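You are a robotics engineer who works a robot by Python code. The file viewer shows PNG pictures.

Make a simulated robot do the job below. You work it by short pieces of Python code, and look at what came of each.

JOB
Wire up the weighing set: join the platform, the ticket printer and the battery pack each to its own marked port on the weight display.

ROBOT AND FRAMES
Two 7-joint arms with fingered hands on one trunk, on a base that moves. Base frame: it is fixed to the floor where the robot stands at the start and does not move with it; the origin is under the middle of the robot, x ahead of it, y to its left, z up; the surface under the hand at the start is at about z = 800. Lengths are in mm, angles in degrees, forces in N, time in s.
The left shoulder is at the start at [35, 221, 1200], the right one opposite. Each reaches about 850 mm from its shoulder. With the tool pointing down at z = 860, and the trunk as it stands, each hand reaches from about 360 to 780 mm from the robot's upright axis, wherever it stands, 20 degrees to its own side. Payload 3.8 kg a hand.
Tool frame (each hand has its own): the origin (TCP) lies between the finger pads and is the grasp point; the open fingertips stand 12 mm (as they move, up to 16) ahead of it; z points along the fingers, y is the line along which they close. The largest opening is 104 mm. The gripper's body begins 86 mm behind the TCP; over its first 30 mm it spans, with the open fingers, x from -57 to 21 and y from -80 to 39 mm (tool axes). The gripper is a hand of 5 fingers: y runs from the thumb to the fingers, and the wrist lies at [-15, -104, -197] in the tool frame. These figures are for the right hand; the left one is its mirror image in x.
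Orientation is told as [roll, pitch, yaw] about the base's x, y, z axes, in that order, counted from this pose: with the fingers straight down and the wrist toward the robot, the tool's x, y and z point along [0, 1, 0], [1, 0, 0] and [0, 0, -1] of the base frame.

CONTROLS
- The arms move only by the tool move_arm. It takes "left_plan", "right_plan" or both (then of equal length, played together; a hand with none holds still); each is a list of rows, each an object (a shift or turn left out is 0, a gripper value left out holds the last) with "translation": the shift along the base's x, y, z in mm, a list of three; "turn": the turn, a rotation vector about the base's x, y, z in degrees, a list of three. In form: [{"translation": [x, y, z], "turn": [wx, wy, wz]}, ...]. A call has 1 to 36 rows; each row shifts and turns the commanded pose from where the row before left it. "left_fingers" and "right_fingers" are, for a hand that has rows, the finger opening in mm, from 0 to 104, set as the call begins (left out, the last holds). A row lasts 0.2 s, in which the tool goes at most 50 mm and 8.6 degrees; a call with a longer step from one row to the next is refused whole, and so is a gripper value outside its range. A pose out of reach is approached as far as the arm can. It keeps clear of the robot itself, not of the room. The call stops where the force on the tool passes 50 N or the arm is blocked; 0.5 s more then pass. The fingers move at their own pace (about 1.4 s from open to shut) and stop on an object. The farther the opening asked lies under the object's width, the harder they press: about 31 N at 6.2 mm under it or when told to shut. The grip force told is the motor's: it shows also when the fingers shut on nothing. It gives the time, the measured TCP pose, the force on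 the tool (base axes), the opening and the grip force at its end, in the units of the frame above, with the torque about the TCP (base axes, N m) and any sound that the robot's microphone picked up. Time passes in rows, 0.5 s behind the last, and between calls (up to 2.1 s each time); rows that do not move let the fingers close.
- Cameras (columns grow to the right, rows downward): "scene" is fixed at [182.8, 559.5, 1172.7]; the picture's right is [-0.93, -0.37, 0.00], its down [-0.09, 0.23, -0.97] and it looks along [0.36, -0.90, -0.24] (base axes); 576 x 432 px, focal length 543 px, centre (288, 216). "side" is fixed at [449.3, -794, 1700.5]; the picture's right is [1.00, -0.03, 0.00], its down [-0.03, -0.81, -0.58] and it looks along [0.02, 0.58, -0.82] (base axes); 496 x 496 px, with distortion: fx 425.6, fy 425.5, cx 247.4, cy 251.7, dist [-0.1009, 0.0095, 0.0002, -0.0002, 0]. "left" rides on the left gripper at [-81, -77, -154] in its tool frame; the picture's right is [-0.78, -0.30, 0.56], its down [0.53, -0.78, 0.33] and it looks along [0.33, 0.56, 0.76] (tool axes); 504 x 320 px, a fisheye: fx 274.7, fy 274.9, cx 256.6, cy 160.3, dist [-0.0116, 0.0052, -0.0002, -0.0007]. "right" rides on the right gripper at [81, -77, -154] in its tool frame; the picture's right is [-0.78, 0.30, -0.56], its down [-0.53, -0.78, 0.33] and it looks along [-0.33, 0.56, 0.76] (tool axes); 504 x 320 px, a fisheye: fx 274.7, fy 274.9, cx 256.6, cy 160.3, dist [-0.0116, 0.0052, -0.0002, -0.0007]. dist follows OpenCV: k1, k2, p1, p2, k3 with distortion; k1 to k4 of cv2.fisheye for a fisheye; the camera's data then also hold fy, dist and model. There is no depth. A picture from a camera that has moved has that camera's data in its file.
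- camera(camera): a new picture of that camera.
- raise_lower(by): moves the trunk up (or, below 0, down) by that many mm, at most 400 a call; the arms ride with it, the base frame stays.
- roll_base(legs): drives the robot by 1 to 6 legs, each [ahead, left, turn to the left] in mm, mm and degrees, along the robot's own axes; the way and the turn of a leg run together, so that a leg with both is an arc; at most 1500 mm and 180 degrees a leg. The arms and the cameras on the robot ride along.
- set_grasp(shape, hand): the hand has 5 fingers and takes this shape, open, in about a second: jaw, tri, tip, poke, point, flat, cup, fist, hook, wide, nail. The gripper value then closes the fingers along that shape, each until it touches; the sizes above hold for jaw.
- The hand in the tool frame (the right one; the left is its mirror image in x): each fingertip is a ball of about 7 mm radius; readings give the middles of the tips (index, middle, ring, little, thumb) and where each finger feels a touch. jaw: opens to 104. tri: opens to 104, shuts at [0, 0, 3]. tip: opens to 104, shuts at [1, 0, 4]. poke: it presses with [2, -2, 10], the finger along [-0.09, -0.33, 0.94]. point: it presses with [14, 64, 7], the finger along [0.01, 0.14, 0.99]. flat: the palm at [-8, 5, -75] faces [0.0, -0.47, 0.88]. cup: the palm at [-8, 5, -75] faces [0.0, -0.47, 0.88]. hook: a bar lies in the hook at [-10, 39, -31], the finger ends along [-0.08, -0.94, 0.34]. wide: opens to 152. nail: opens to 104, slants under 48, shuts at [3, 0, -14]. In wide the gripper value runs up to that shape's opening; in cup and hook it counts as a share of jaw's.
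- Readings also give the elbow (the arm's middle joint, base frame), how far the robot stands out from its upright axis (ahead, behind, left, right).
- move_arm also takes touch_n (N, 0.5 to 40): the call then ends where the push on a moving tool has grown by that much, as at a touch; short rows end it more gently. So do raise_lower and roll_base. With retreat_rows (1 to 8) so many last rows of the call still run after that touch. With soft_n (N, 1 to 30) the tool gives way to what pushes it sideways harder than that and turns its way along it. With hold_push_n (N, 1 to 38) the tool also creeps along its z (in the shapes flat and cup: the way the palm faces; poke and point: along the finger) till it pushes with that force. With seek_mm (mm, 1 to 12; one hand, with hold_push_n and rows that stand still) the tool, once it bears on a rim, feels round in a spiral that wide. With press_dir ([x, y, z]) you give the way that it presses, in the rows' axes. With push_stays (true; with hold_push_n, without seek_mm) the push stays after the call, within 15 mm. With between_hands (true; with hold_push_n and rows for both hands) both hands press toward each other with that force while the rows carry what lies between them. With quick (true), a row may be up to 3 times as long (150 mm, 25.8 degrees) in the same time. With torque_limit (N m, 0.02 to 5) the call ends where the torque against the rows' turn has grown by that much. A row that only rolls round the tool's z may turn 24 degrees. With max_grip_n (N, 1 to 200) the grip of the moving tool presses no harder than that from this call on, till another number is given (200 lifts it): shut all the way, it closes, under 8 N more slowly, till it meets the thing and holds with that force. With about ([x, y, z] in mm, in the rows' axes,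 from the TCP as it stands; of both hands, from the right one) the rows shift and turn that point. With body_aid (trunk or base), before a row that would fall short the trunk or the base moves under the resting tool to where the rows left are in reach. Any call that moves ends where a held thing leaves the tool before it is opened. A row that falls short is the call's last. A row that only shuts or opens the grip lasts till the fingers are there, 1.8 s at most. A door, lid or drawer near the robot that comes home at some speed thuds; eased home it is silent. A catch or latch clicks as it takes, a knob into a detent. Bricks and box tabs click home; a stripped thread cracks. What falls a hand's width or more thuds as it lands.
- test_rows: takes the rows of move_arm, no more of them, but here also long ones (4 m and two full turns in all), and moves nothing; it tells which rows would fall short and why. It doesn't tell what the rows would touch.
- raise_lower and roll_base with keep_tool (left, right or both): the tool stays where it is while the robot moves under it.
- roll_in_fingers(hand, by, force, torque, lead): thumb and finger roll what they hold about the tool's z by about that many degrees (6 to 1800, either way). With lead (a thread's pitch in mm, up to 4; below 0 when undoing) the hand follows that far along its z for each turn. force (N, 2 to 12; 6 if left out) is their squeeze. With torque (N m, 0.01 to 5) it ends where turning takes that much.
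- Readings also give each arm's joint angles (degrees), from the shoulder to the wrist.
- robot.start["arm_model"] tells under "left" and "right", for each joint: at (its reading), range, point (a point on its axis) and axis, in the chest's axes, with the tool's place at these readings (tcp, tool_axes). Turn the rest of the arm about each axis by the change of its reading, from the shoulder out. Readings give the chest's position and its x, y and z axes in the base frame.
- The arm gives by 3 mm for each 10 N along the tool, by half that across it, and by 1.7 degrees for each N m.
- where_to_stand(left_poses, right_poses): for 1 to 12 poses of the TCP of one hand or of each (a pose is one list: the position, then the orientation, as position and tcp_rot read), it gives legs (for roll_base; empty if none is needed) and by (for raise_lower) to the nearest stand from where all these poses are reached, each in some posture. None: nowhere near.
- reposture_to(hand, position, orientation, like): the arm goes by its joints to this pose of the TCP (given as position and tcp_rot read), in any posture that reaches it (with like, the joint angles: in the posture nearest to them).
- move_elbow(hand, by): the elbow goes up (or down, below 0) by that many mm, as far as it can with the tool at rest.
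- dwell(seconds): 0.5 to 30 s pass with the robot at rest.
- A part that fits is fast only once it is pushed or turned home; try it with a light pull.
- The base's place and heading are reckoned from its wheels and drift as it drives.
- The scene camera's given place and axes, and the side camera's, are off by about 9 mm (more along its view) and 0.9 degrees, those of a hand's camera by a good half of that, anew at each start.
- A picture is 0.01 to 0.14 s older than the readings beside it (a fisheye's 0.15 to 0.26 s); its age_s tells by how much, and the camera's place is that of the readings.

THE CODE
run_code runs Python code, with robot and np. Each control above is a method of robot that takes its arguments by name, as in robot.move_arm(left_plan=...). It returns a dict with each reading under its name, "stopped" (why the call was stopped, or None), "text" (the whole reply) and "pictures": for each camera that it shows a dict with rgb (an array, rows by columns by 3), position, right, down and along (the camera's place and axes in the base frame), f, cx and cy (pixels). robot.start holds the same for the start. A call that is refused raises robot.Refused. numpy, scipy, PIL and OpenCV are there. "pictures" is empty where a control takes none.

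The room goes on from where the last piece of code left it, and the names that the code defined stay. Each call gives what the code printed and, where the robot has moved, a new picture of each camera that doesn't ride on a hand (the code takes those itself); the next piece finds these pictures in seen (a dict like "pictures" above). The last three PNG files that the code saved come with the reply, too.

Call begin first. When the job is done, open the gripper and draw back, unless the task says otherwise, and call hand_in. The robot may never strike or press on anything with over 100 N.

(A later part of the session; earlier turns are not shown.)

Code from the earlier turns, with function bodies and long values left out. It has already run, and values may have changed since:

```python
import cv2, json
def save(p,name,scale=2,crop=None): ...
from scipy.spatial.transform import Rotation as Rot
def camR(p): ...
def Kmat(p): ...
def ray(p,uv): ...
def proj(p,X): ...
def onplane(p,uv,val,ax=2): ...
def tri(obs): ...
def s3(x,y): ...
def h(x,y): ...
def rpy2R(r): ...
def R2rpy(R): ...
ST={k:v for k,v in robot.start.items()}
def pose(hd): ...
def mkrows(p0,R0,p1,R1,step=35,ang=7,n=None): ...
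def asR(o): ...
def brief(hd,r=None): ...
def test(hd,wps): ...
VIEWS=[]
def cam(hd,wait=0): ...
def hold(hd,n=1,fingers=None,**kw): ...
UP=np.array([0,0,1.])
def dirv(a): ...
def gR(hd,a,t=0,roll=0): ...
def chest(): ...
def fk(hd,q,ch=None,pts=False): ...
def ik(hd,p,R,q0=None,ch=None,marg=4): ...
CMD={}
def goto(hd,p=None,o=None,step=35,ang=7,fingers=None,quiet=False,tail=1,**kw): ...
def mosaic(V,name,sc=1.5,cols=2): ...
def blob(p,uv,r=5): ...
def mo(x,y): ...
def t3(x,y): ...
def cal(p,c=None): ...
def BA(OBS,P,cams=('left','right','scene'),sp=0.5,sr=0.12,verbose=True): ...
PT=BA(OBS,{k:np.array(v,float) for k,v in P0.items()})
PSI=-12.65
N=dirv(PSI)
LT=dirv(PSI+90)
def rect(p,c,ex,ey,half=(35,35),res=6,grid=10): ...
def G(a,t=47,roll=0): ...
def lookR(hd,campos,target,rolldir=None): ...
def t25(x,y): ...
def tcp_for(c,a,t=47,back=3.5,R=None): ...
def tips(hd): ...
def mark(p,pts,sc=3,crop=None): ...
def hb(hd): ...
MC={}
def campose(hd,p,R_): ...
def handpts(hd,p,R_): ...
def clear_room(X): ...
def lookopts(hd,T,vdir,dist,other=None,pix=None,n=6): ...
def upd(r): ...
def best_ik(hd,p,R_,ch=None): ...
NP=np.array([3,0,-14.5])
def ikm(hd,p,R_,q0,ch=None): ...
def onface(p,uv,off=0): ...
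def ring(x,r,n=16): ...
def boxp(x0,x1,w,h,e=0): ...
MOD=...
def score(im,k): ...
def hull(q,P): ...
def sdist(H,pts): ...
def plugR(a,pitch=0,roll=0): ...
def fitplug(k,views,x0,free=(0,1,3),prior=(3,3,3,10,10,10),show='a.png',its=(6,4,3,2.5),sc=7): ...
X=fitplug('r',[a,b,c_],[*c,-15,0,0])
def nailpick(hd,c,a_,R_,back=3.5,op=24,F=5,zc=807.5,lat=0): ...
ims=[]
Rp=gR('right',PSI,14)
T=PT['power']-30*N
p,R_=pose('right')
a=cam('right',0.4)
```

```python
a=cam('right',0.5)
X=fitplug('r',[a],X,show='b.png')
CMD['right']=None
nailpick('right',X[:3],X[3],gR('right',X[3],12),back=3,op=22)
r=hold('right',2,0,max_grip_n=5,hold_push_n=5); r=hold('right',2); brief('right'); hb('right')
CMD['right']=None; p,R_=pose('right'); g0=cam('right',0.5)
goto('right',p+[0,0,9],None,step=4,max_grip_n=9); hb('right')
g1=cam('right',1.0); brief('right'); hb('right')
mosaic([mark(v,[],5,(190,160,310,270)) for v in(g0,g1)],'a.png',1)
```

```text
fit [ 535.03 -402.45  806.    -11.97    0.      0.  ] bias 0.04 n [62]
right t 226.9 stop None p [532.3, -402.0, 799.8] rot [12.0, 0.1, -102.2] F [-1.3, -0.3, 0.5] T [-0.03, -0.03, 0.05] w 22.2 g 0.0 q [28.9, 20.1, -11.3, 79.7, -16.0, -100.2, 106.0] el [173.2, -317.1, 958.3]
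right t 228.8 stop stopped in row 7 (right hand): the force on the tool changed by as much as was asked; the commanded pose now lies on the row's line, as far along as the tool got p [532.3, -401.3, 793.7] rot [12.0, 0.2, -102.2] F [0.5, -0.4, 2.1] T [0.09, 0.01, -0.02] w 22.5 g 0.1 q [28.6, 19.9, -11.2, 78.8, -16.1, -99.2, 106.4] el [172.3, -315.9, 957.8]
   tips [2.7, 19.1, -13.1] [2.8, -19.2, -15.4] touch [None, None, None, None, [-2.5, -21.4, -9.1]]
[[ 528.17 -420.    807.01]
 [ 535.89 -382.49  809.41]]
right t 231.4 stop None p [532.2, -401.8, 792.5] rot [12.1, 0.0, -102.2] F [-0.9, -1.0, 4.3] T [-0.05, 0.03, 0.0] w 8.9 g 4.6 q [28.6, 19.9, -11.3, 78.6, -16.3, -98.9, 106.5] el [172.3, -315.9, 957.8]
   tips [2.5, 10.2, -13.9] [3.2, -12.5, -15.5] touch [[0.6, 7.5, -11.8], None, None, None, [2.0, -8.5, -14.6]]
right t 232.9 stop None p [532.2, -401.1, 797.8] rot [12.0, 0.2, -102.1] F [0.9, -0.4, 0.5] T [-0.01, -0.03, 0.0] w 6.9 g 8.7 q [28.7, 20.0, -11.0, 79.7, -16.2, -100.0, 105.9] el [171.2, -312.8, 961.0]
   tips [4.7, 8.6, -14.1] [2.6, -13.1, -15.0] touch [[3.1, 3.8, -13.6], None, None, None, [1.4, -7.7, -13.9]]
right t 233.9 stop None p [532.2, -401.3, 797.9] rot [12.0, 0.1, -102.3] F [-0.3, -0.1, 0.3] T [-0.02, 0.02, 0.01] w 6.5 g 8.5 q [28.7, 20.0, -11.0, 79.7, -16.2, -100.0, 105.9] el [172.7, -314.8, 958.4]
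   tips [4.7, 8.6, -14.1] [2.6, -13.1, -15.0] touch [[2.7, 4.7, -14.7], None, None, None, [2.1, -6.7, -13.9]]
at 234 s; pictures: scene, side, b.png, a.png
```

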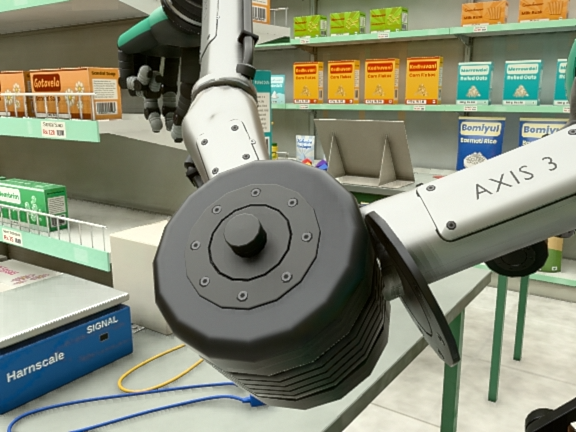

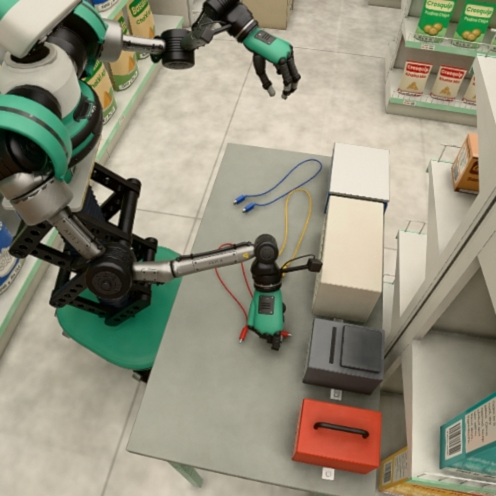

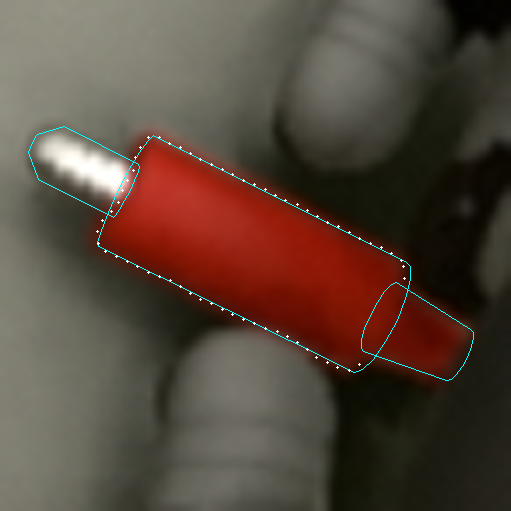

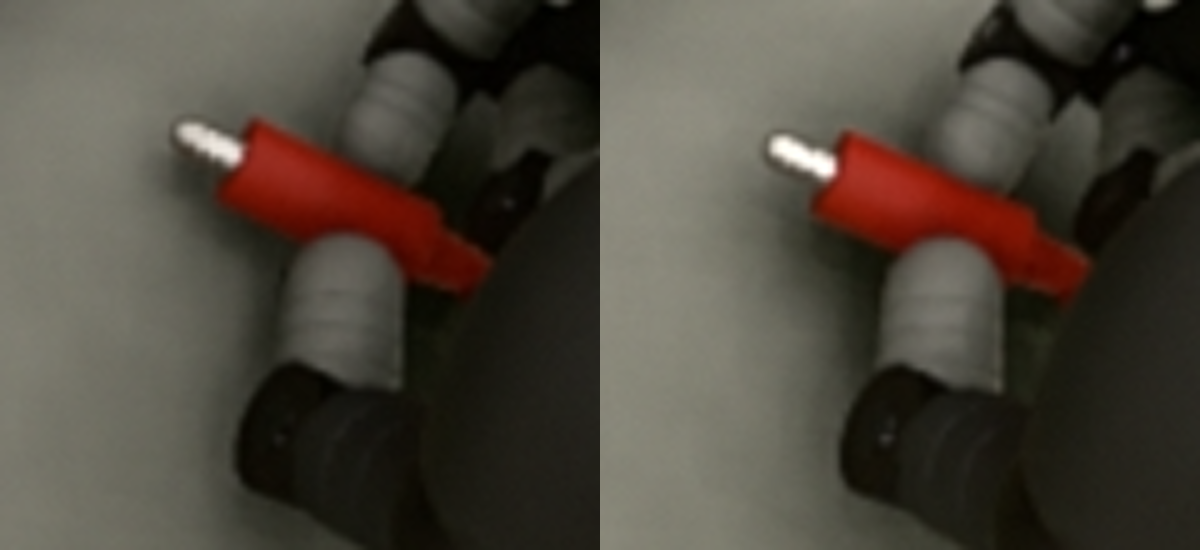

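```python
Xg=fitplug('r',[g0],X,show=None)
def inhand(v,X): return v['R'].T@(X[:3]-v['tcp']),v['R'].T@plugR(*X[3:])
def world(hd,H,pr=None):
    p,R_=pr or pose(hd); Rw=R_@H[1]; e=Rot.from_matrix(Rw).as_euler('ZYX',degrees=True); return np.r_[p+R_@H[0],e[0],-e[1],e[2]]
def toolfor(H,nose,k,a=None,pitch=0,roll=0):
    Rw=plugR(PSI if a is None else a,pitch,roll); R_=Rw@H[1].T; c=np.array(nose)-Rw[:,0]*MOD[k]['nose']; return c-R_@H[0],R_
H=inhand(g0,Xg); print(H[0])
p,R_=toolfor(H,PT['power']-45*N-[0,0,22],'r'); goto('right',p,R_,step=15); hb('right')
p,R_=toolfor(H,PT['power']-30*N,'r'); goto('right',p,R_,step=10); hb('right')
g2=cam('right',0.5); X0=world('right',H); print(X0)
X2=fitplug('r',[g2],X0,free=(0,1,2,3,4),prior=(1.5,1.5,0.7,6,4,1),show='b.png'); save(g2,'a.png',2.5)
```

```text
fit [ 535.01 -403.01  806.    -11.66    0.      0.  ] bias -0.03 n [52]
[  5.77   0.59 -12.57]
right t 235.9 stop None p [547.4, -296.6, 809.2] rot [12.0, 0.0, -103.2] F [-0.3, -0.2, 0.3] T [0.01, 0.0, 0.01] w 6.5 g 9.0 q [33.5, 9.3, -17.5, 76.9, -23.0, -107.1, 112.0] el [198.6, -258.7, 958.2]
   tips [4.7, 8.6, -14.1] [2.6, -13.1, -15.0] touch [[3.3, 5.1, -14.3], None, None, None, [2.4, -6.5, -13.3]]
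right t 236.9 stop None p [561.6, -300.7, 830.0] rot [11.9, 0.1, -103.2] F [0.1, -0.8, -0.7] T [0.01, 0.0, 0.01] w 6.6 g 9.0 q [37.2, 9.0, -17.1, 75.1, -23.0, -108.2, 110.1] el [213.5, -258.5, 967.2]
   tips [4.7, 8.6, -14.1] [2.8, -12.8, -15.8] touch [[3.0, 4.3, -14.7], None, None, None, [2.1, -6.8, -13.8]]
[ 564.43 -302.1   843.39  -12.66   -0.2     0.1 ]
fit [ 565.18 -299.88  843.22  -17.24   -7.61    0.1 ] bias -0.05 n [49]
at 237 s; pictures: scene, side, b.png, a.png
```

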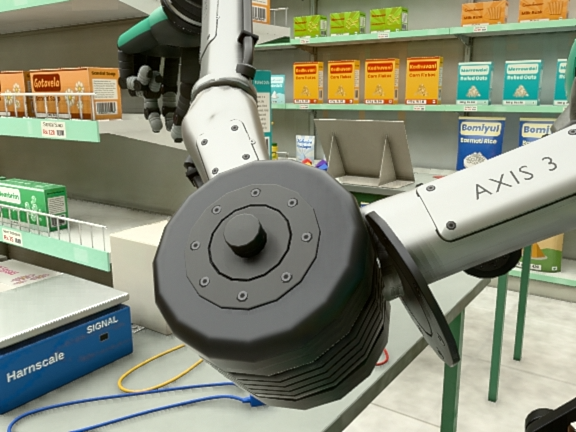

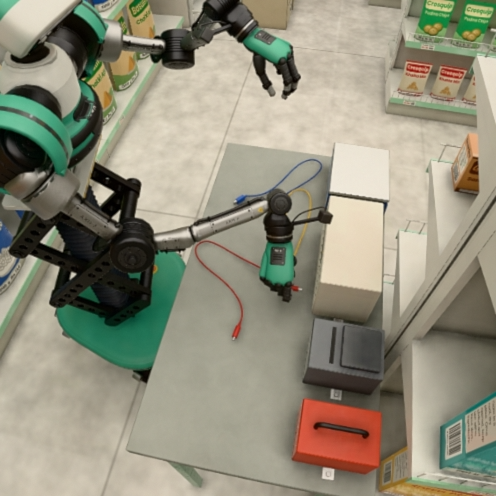

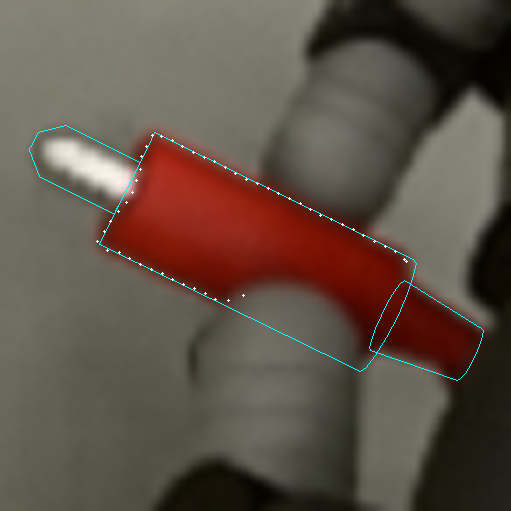

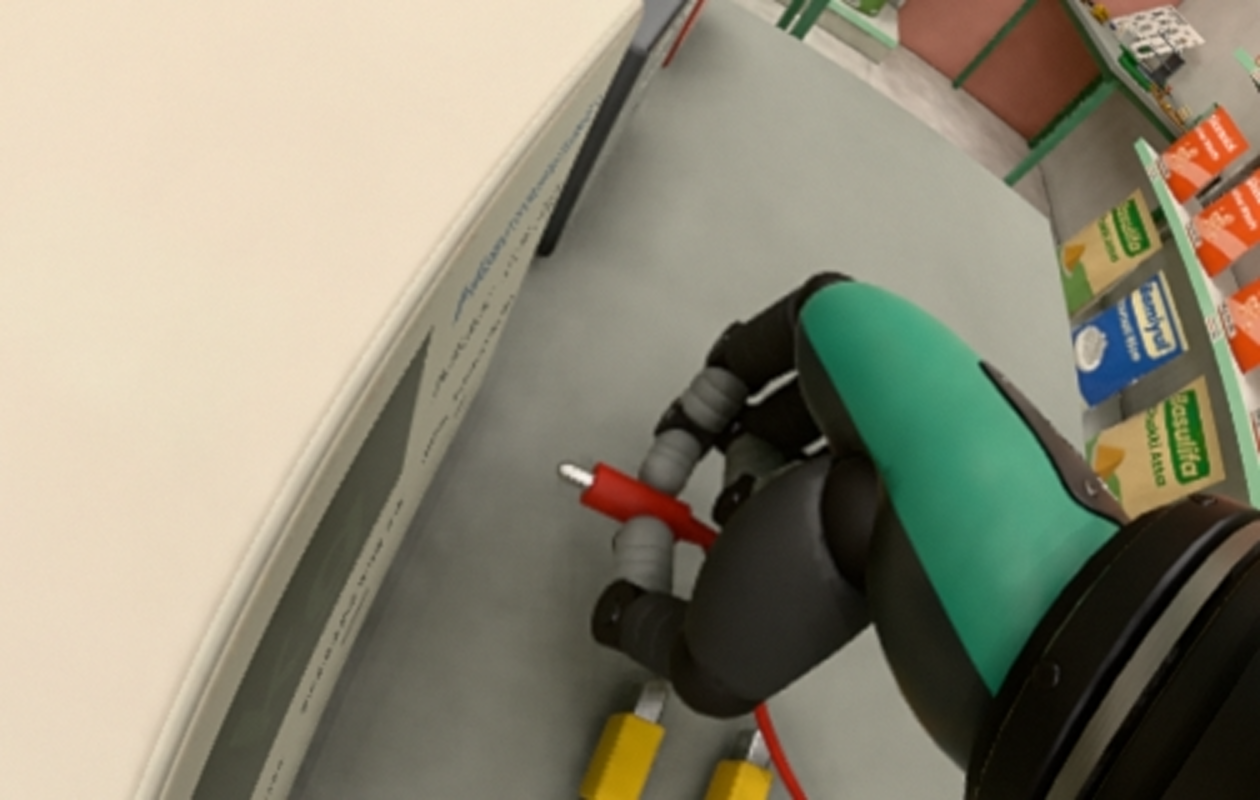

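```python
goto('left',[520,30,1200],[0,0,0],step=45,ang=8)
r=upd(robot.move_elbow(hand='left',by=100)); brief('left'); CMD['left']=None
def fixed(nm):
    p=robot.camera(camera=nm)['pictures'][nm]; p['hand']=nm; p['id']=len(VIEWS); VIEWS.append(p); return p
s=fixed('scene'); g3=cam('right'); hb('right'); brief('right')
save(s,'a.png',8,(220,240,350,330))
```

```text
left t 239.0 stop None p [519.1, 30.7, 1198.8] rot [0.3, -0.2, 0.3] F [-1.1, 0.4, 0.0] T [-0.01, -0.05, 0.0] w 19.2 g 0.1 q [87.7, 15.5, -47.3, 95.5, 45.3, -114.3, 53.2] el [321.9, 276.7, 1181.1]
left t 240.3 stop None p [521.3, 30.7, 1198.0] rot [0.3, -0.1, 0.2] F [-0.3, 0.0, -0.9] T [0.03, 0.0, 0.0] w 19.2 g 0.1 q [112.4, 27.3, -77.1, 95.1, 72.4, -95.1, 65.1] el [294.0, 328.3, 1281.1]
   tips [4.7, 8.6, -14.1] [2.8, -12.8, -15.8] touch [[3.3, 5.7, -14.6], None, None, None, [2.5, -7.0, -14.2]]
right t 240.3 stop None p [561.6, -301.1, 829.5] rot [11.9, 0.0, -103.2] F [0.6, 0.5, -1.3] T [-0.04, 0.0, 0.01] w 6.6 g 8.9 q [37.6, 9.9, -17.9, 76.0, -21.9, -109.1, 110.3] el [214.0, -259.5, 965.0]
at 241 s; pictures: scene, side, a.png
```

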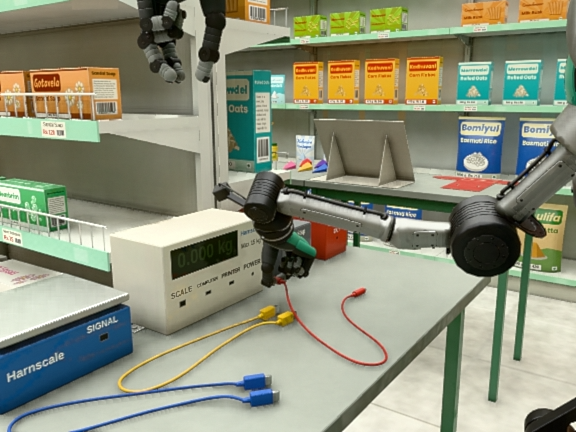

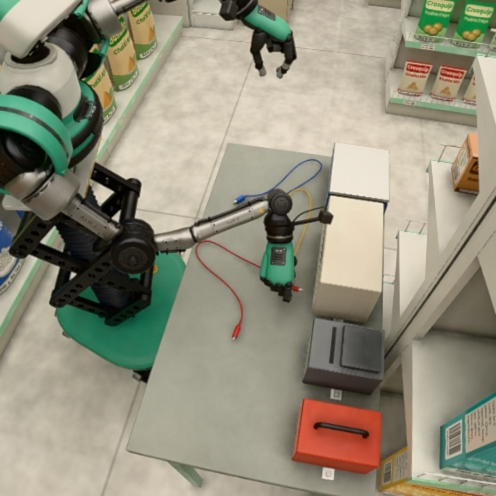

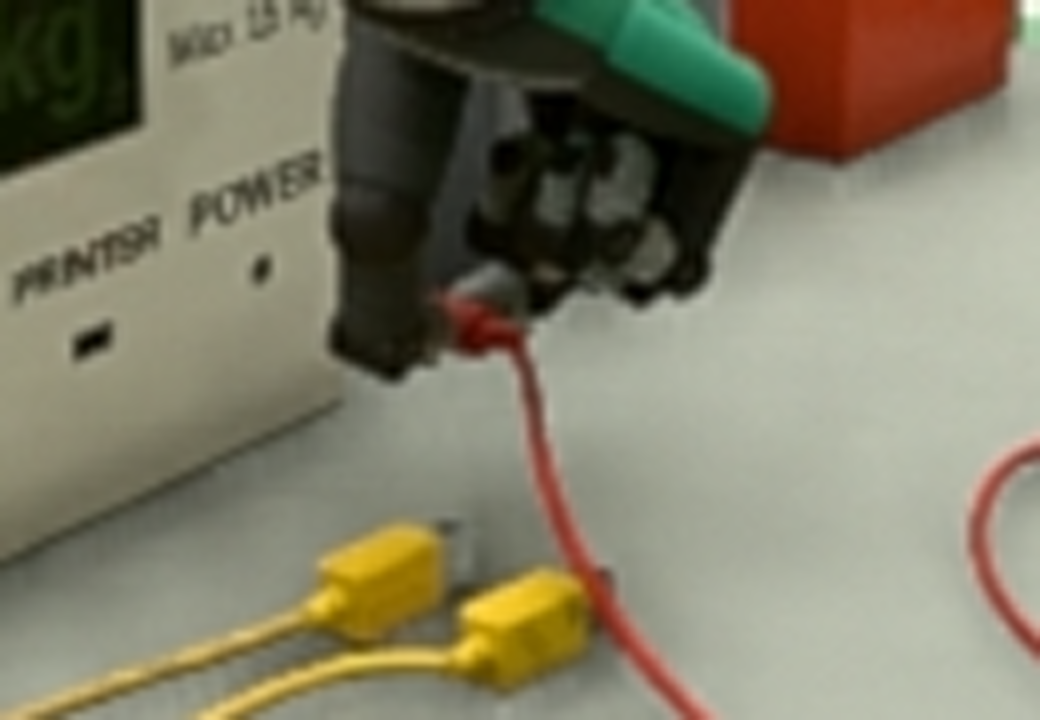

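```python
def overlay(v,k,x,half=20,sc=14,col=(0,255,255),extra=(),c0=None):
    q=cal(v); c=np.round(proj(q,x[:3] if c0 is None else c0)).astype(int); o=c-half
    im=cv2.resize(cv2.getRectSubPix(v['rgb'],(2*half+1,2*half+1),(float(c[0]),float(c[1]))),None,fx=sc,fy=sc,interpolation=cv2.INTER_CUBIC)
    if k:
      for part in('body','boot','shell'): cv2.polylines(im,[np.round((hull(q,x[:3]+MOD[k][part]@plugR(*x[3:]).T)-o+.5)*sc-.5).astype(np.int32)],True,col,1)
    for e in extra: cv2.drawMarker(im,tuple(int(t) for t in np.round((proj(q,e)-o+.5)*sc-.5)),(255,0,255),cv2.MARKER_CROSS,12,1)
    return im
Xa=fitplug('r',[g3],world('right',H),free=(0,1,3),show=None)
Xb=fitplug('r',[g3],world('right',H),free=(0,1,2,3,4),prior=(1.5,1.5,0.7,6,4,1),show=None)
mosaic([overlay(s,'r',Xa,extra=[PT['power']]),overlay(s,'r',Xb),overlay(g3,'r',Xa,40,7)[:567,:567].copy()[np.ix_(np.arange(574)%567,np.arange(574)%567)],overlay(g3,'r',Xb,40,7)[np.ix_(np.arange(574)%567,np.arange(574)%567)]],'a.png',1.2)
```

```text
fit [ 564.59 -300.12  842.99  -13.41   -0.2     0.  ] bias -0.08 n [50]
fit [ 565.05 -300.29  842.79  -17.26   -7.56    0.  ] bias -0.05 n [50]
at 241 s; pictures: a.png
```

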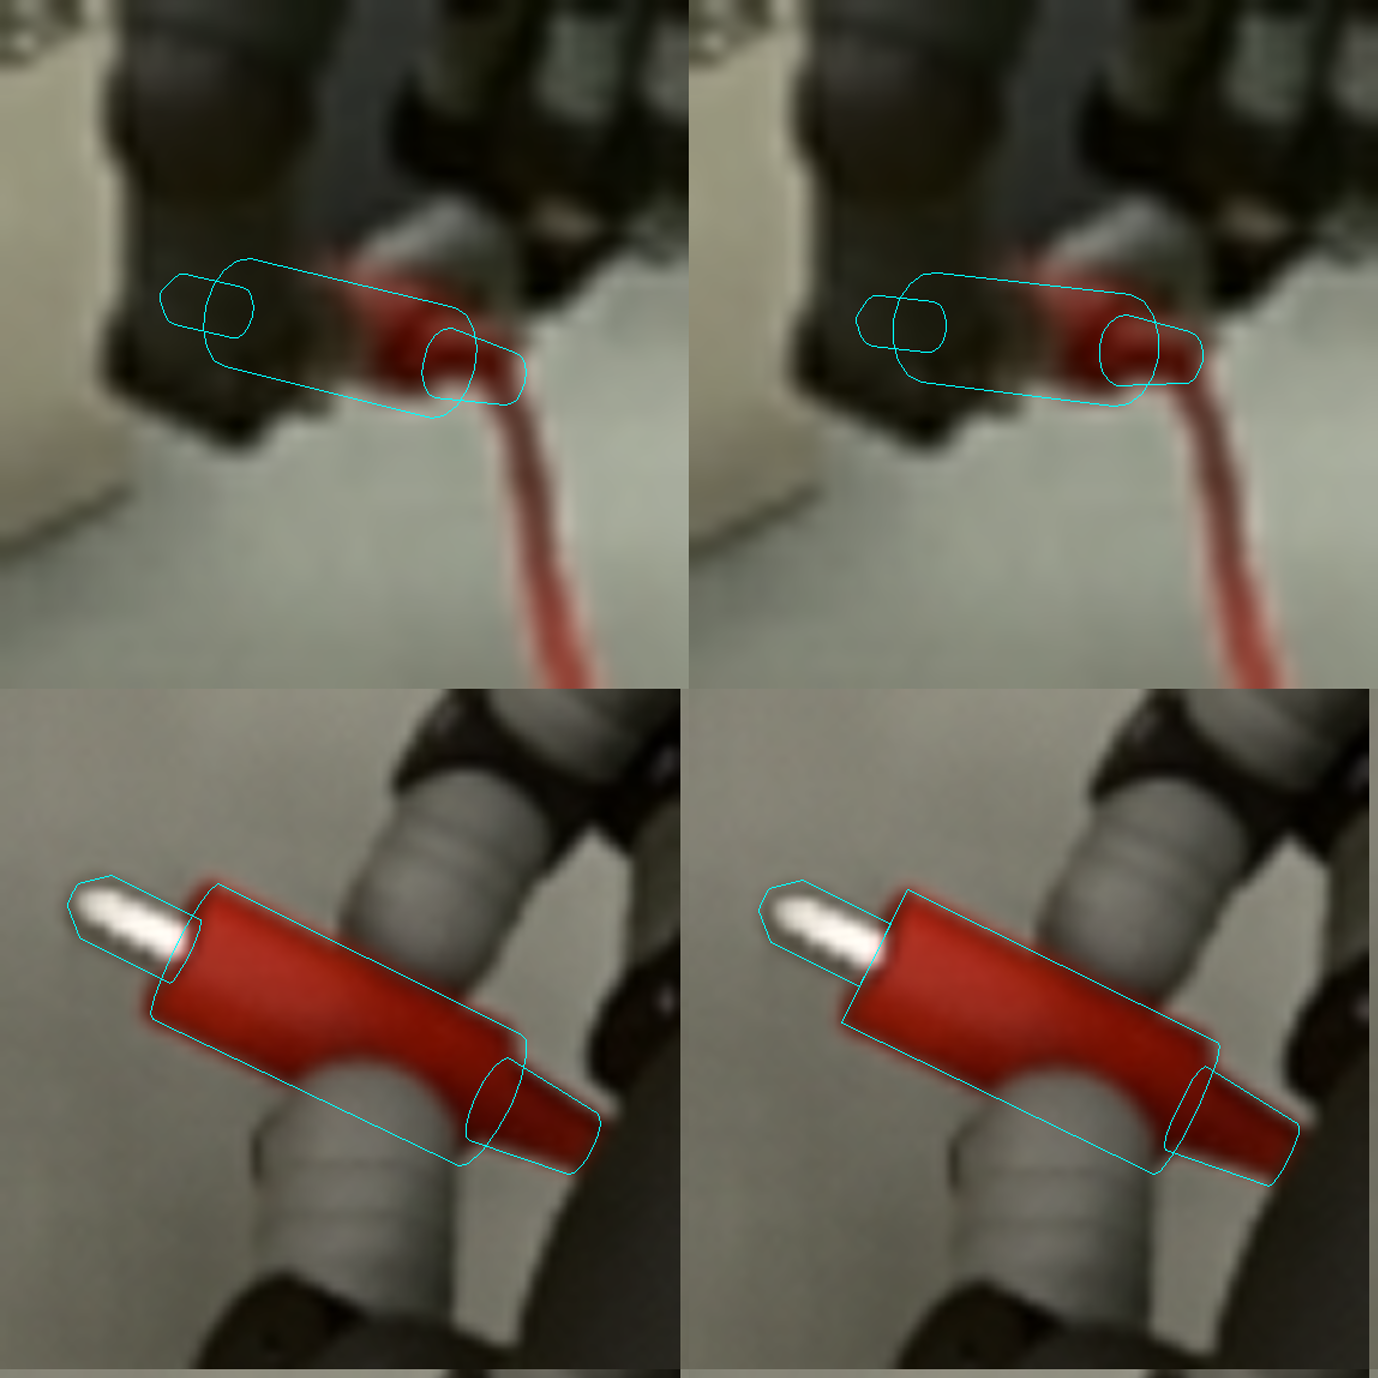

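```python
X0=world('right',H); X0[2]+=1.6
Xa=fitplug('r',[g3],X0,free=(0,1,3),show=None); H=inhand(g3,Xa); print(H[0])
def nose(hd,H,k,port):
    x=world(hd,H); n=x[:3]+plugR(*x[3:])[:,0]*MOD[k]['nose']-PT[port]; return np.array([n@N,n@LT,n[2],x[3]-PSI,x[4],x[5]])
def shift(hd,d,step=35,tail=1,quiet=True,**kw):
    p0,R0_=CMD.get(hd) or pose(hd); return goto(hd,p0+d,R0_,step=step,tail=tail,quiet=quiet,**kw)
def align(hd,H,k,port,dep,lat=0,up=0,it=2):
    p,R_=toolfor(H,PT[port]+dep*N+lat*LT+up*UP,k); goto(hd,p,R_,step=8,quiet=True,touch_n=3)
    for i in range(it):
        e=nose(hd,H,k,port)[:3]-[dep,lat,up]; print('  err',nose(hd,H,k,port))
        if np.abs(e[1:]).max()<0.5: break
        shift(hd,-(e[1]*LT+e[2]*UP)*0.9)
    print('  at',nose(hd,H,k,port))
align('right',H,'r','power',-5)
def tf(hd): F=np.array(ST.get(hd+'_mean force',ST[hd+'_contact_force'])); return np.array([F@N,F@LT,F[2]])
r=shift('right',17*N,step=1.2,tail=0,touch_n=2.5); print(r['stopped'],nose('right',H,'r','power'),tf('right'),r.get('sound')); hb('right')
g4=cam('right',0.5); save(mark(g4,[PT['power']],5,(160,130,340,280)),'a.png',1); print([k for k in r if 'right' not in k and 'left' not in k])
```

```text
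fit [ 565.13 -299.43  844.59  -13.46   -0.2     0.  ] bias -0.16 n [50]
[  6.1   -2.43 -14.14]
  err [-2.52  0.17 -2.1   0.19 -0.2   0.  ]
  err [-3.08 -0.16 -0.45  0.19 -0.1   0.  ]
  at [-3.08 -0.16 -0.45  0.19 -0.1   0.  ]
stopped in row 8 (right hand): the force on the tool changed by as much as was asked; the commanded pose now lies on the row's line, as far along as the tool got [ 1.93  0.35 -0.75  0.19 -0.1   0.  ] [-1.44  0.5  -0.1 ] None
   tips [4.7, 8.6, -14.1] [3.0, -12.9, -14.8] touch [[2.8, 5.6, -14.2], None, None, None, [3.5, -7.1, -13.9]]
['stopped', 'text', 't', 'robot x, y, heading', 'stands out', 'chest position', 'chest axes', 'pictures']
at 245 s; pictures: scene, side, a.png
```

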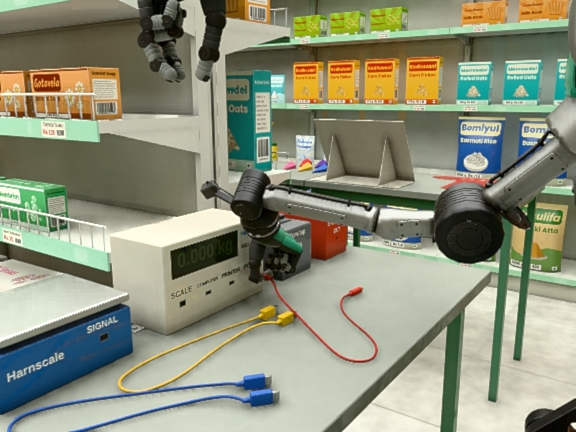

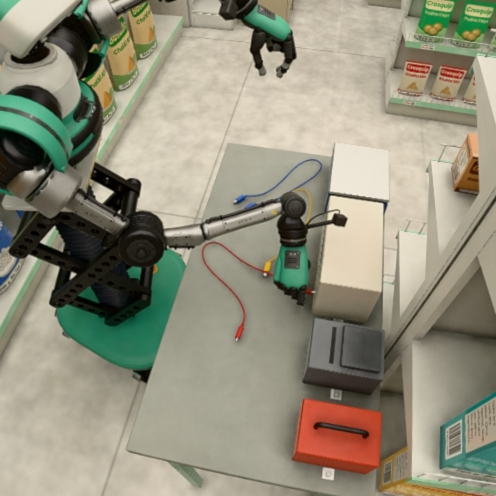

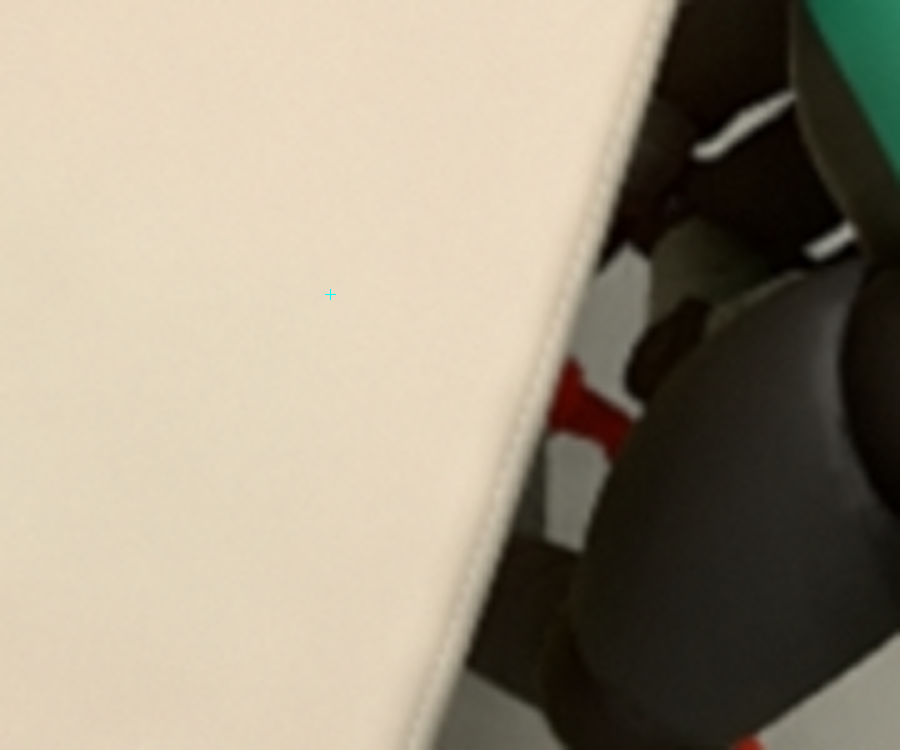

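```python
def stat(hd,H,k,port,r=None):
    if r is not None:
        ex=[l for l in r['text'].split('\n') if any(w in l.lower() for w in('sound','click','seek','sank','thud','snap','heard'))]
        print(r['stopped'],ex)
    upd(robot.dwell(seconds=0.8)); print('  nose',nose(hd,H,k,port),'F',tf(hd),'w',ST[hd+'_grip_width'],'g',ST[hd+'_grasp_force']); hb(hd)
stat('right',H,'r','power')
r=shift('right',8*N,step=0.8,tail=0,touch_n=4); stat('right',H,'r','power',r)
g4=cam('right'); s=fixed('scene'); d=fixed('side')
mosaic([overlay(g4,'r',world('right',H),40,7),overlay(s,'r',world('right',H),40,7)],'a.png',1.2); save(d,'b.png',14,(280,270,330,315))
```

```text
nose [ 1.83  0.33 -0.75  0.19 -0.1   0.  ] F [-1.42  0.16  0.2 ] w 6.7 g 8.7
   tips [4.7, 8.6, -14.1] [3.0, -12.9, -14.8] touch [[3.4, 4.9, -14.4], None, None, None, [3.4, -6.6, -14.4]]
stopped in row 8 (right hand): the force on the tool changed by as much as was asked; the commanded pose now lies on the row's line, as far along as the tool got []
  nose [ 5.67  0.58 -0.45  0.19 -0.1   0.  ] F [-2.26 -0.42  0.04] w 6.0 g 9.4
   tips [4.7, 8.6, -14.1] [2.5, -11.9, -14.8] touch [[3.0, 5.4, -13.4], None, None, None, [1.6, -6.4, -13.2]]
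at 249 s; pictures: scene, side, a.png, b.png
```

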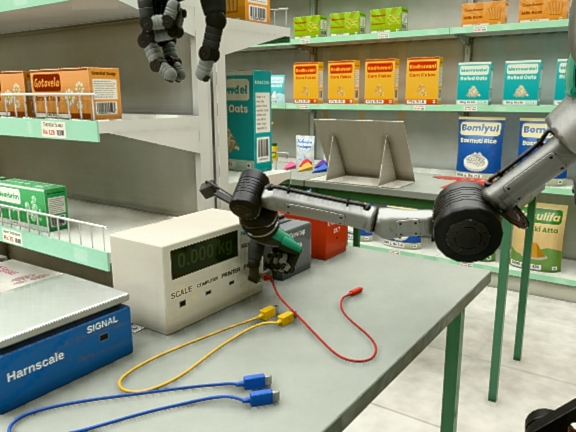

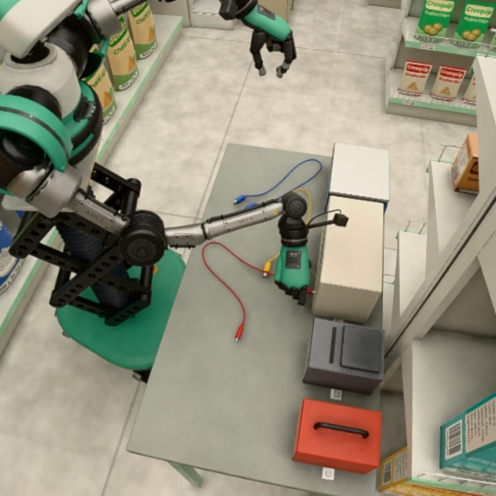

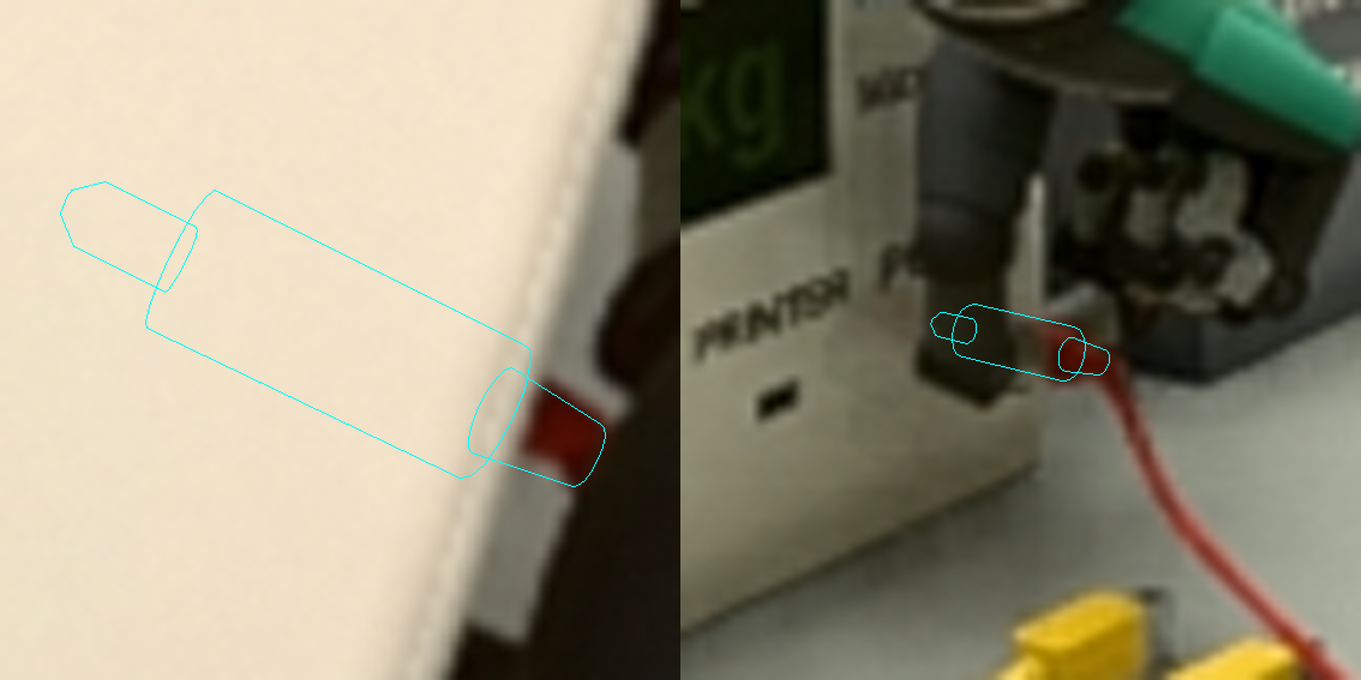

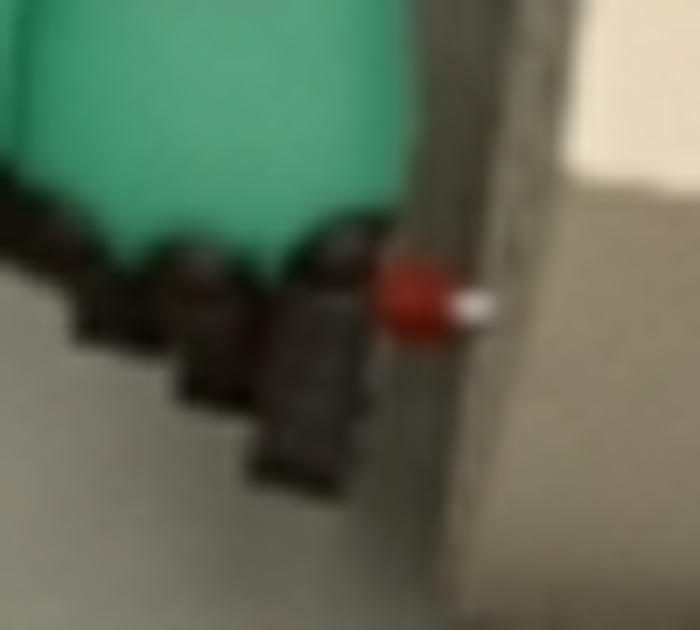

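```python
r=shift('right',7*N,step=0.8,tail=0,touch_n=7); stat('right',H,'r','power',r)
g5=cam('right'); s=fixed('scene'); d=fixed('side')
mosaic([overlay(g5,'r',world('right',H),40,7),overlay(s,'r',world('right',H),20,14)[:567,:567]],'a.png',1.2); save(d,'b.png',14,(280,270,330,315)); print(r['text'][-400:])
```

```text
stopped in row 9 (right hand): the force on the tool changed by as much as was asked; the commanded pose now lies on the row's line, as far along as the tool got []
  nose [ 6.78  1.33 -0.75  0.19 -0.3   0.  ] F [-2.56  0.32  1.17] w 6.1 g 8.6
   tips [4.0, 8.5, -12.5] [1.3, -11.8, -16.2] touch [[2.6, 5.1, -12.7], None, None, None, [1.4, -6.9, -13.8]]
left (down, up): [-274.0, 182.0]
robot x, y, heading: [1.4, -3.1, -0.2]
stands out: [612.0, 331.0, 400.0, 364.0]
chest position: [-4.8, -0.9, 1203.4]
chest axes: [[0.9961, 0.0002, -0.088], [-0.0002, 1.0, -0.0002], [0.088, 0.0002, 0.9961]]
stopped in row 9 (right hand): the force on the tool changed by as much as was asked; the commanded pose now lies on the row's line, as far along as the tool got
at 252 s; pictures: scene, side, a.png, b.png
```

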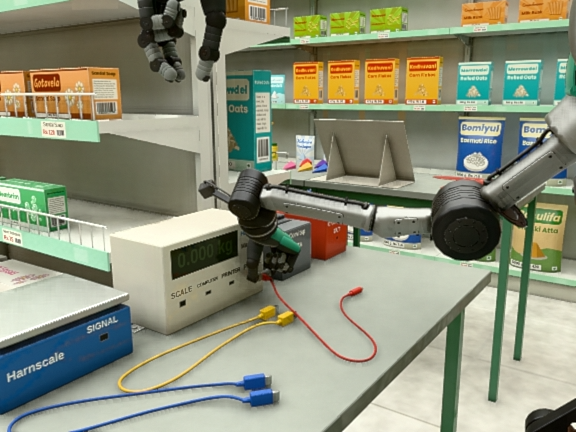

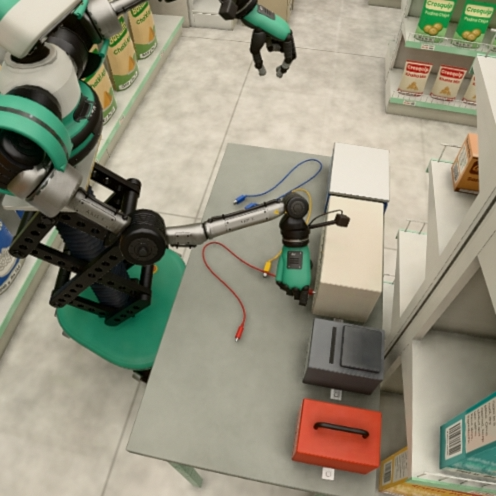

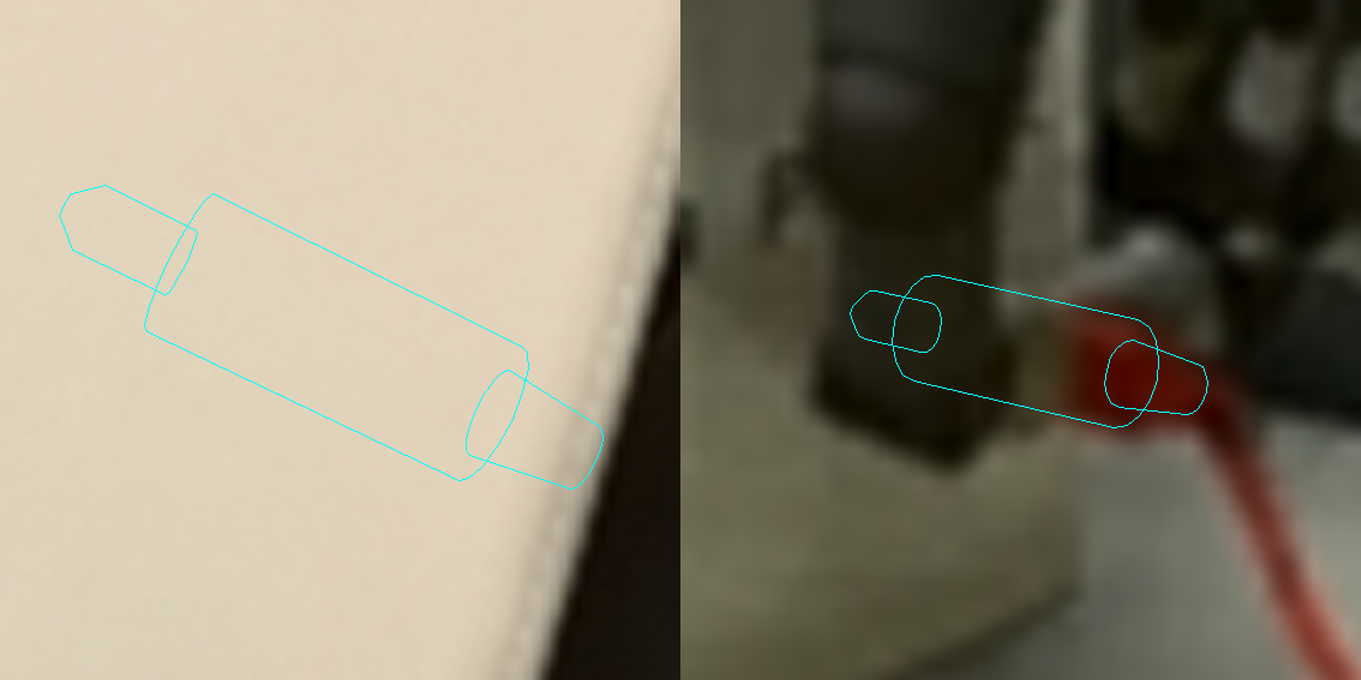

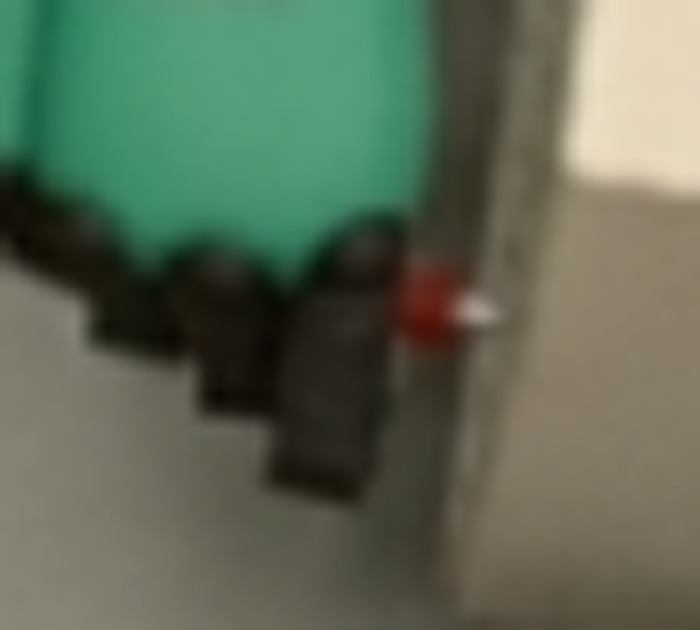

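```python
def armpts(hd,q=None):
    P=fk(hd,ST[hd+'_joint angles'] if q is None else q,pts=True)[2]
    return np.vstack([np.linspace(P[3],P[5],6),P[6]])
def lookopts(hd,T,vdirs,dists,other=None,pix=None,n=8,minc=12):
    c,M=MC[hd]; out=[]
    pixs=pix or ([(380,80),(420,150),(400,230),(300,50),(450,80),(460,220)] if hd=='left' else [(130,80),(90,150),(110,230),(210,50),(60,80)])
    for vdir in vdirs:
      vdir=np.array(vdir,float); vdir/=np.linalg.norm(vdir)
      for dist in dists:
        for px in pixs:
          _,d=ray(campose(hd,[0,0,0],np.eye(3)),px)
          R0_=Rot.align_vectors([-vdir],[d])[0].as_matrix()
          for ro in range(0,360,15):
            R_=Rot.from_rotvec(vdir*ro,degrees=True).as_matrix()@R0_; p=T+vdir*dist-R_@c
            X=handpts(hd,p,R_); cl=clear_room(X)
            if other is not None: cl=min(cl,np.linalg.norm(X[:,None]-other[None],axis=2).min()-35)
            if cl<minc: continue
            if np.linalg.norm(X[14]-fk(hd,ST[hd+'_joint angles'],pts=True)[2][1])>610: continue
            q,e=ik(hd,p,R_,marg=8)
            if e<0.5: out.append((dist,round(Rot.from_matrix(R_@pose(hd)[1].T).magnitude()*57.3),round(cl),px,np.round(vdir,2),np.round(p),np.round(R2rpy(R_)),np.round(q)))
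    out.sort(key=lambda x:x[:2])
    for o in out[:n]: print(o)
    return out
oth=np.vstack([handpts('right',*pose('right')),armpts('right')])
o=lookopts('left',PT['power'],[LT-0.22*N+0.12*UP,LT-0.22*N+0.3*UP],[250,320,380],oth,n=14)
```

```text
(320, 125, 17, (420, 150), array([0.  , 0.96, 0.28]), array([ 506., -148.,  884.]), array([ 109.,   78., -168.]), array([ 58.,  10., -63.,  56., 107., -66., 111.]))
(320, 126, 29, (380, 80), array([0.  , 0.96, 0.28]), array([ 505., -154.,  908.]), array([ 179.,   71., -103.]), array([ 53.,   7., -55.,  51., 115., -67.,  89.]))
(320, 127, 40, (450, 80), array([0.  , 0.96, 0.28]), array([ 477., -129.,  916.]), array([ 137.,   70., -153.]), array([ 57.,   8., -59.,  50., 116., -81., 100.]))
(320, 131, 33, (460, 220), array([0.  , 0.96, 0.28]), array([ 489., -134.,  887.]), array([ 74.,  57., 158.]), array([ 65.,   7., -68.,  52., 107., -80., 133.]))
(320, 137, 24, (420, 150), array([0.  , 0.96, 0.28]), array([ 507., -156.,  912.]), array([ 102.,   63., -171.]), array([ 60.,   9., -63.,  55., 112., -70., 125.]))
(320, 138, 13, (380, 80), array([0.  , 0.96, 0.28]), array([ 512., -162.,  936.]), array([ 145.,   65., -131.]), array([ 53.,   8., -55.,  55., 117., -66., 106.]))
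(320, 138, 26, (400, 230), array([0.  , 0.96, 0.28]), array([ 521., -157.,  879.]), array([ 70.,  58., 167.]), array([ 64.,   6., -68.,  53., 102., -69., 143.]))
(320, 140, 32, (450, 80), array([0.  , 0.96, 0.28]), array([ 486., -139.,  950.]), array([ 124.,   57., -160.]), array([ 58.,   8., -58.,  50., 122., -82., 114.]))
(320, 144, 12, (420, 150), array([0.  , 0.99, 0.12]), array([ 509., -148.,  892.]), array([ 118.,   57., -156.]), array([ 55.,   4., -55.,  44., 116., -74., 113.]))
(320, 144, 40, (460, 220), array([0.  , 0.96, 0.28]), array([ 491., -143.,  920.]), array([ 80.,  43., 167.]), array([ 67.,   3., -64.,  44., 113., -88., 142.]))
(320, 149, 22, (380, 80), array([0.  , 0.99, 0.12]), array([ 519., -150.,  921.]), array([ 146.,   53., -128.]), array([ 50.,   2., -48.,  42., 123., -73.,  98.]))
(320, 150, 19, (400, 230), array([0.  , 0.96, 0.28]), array([ 521., -164.,  904.]), array([ 73.,  44., 174.]), array([ 66.,   2., -65.,  46., 108., -77., 152.]))
(320, 153, 20, (400, 230), array([0.  , 0.99, 0.12]), array([ 521., -157.,  878.]), array([  87.,   44., -176.]), array([ 61.,   0., -59.,  38., 111., -77., 138.]))
(320, 153, 14, (300, 50), array([0.  , 0.99, 0.12]), array([ 543., -159.,  938.]), array([ 168.,   46., -100.]), array([ 48.,  -1., -48.,  38., 137., -65.,  77.]))
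at 252 s; pictures: none, as the robot has not moved
```

```python
for i in range(3):
    r=shift('right',-2.5*N,step=1.25,tail=0); stat('right',H,'r','power',r)
r=shift('right',-25*N,step=8); stat('right',H,'r','power',r)
g6=cam('right'); s=fixed('scene')
X0=world('right',H); print(X0)
Xa=fitplug('r',[g6],X0,free=(0,1,3),show=None)
mosaic([overlay(g6,'r',X0,40,7),overlay(s,'r',X0,20,14)[:567,:567]],'a.png',1.2)
```

```text
None []
  nose [ 6.09  0.76 -1.05  0.19 -0.3   0.  ] F [1.02 0.38 1.23] w 6.8 g 4.0
   tips [4.6, 8.7, -13.6] [3.0, -12.9, -15.5] touch [[2.9, 4.4, -11.7], None, None, None, [3.1, -8.3, -13.3]]
None []
  nose [ 3.84  1.52 -0.9   0.29 -0.2   0.1 ] F [4.48 0.4  0.85] w 6.4 g 9.0
   tips [4.6, 8.7, -13.6] [3.9, -13.0, -15.8] touch [[1.9, 4.1, -11.6], None, None, None, [3.4, -7.1, -13.9]]
None []
  nose [-0.39  1.74 -0.64  0.19 -0.3   0.1 ] F [ 0.11  0.04 -0.19] w 6.8 g 3.3
   tips [4.6, 8.7, -13.6] [3.9, -12.9, -14.3] touch [[2.9, 4.5, -12.7], None, None, None, [2.1, -7.3, -13.8]]
None []
  nose [-25.63   0.49  -0.84   0.19  -0.3    0.1 ] F [-0.03  0.09 -0.15] w 6.8 g 3.8
   tips [4.6, 8.7, -13.6] [3.9, -12.9, -14.3] touch [[3.5, 4.2, -11.8], None, None, None, [2.9, -7.7, -13.7]]
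[ 568.42 -302.5   845.49  -12.46   -0.3     0.1 ]
fit [ 567.54 -300.33  845.49  -13.61   -0.3     0.1 ] bias -0.29 n [49]
at 260 s; pictures: scene, side, a.png
```

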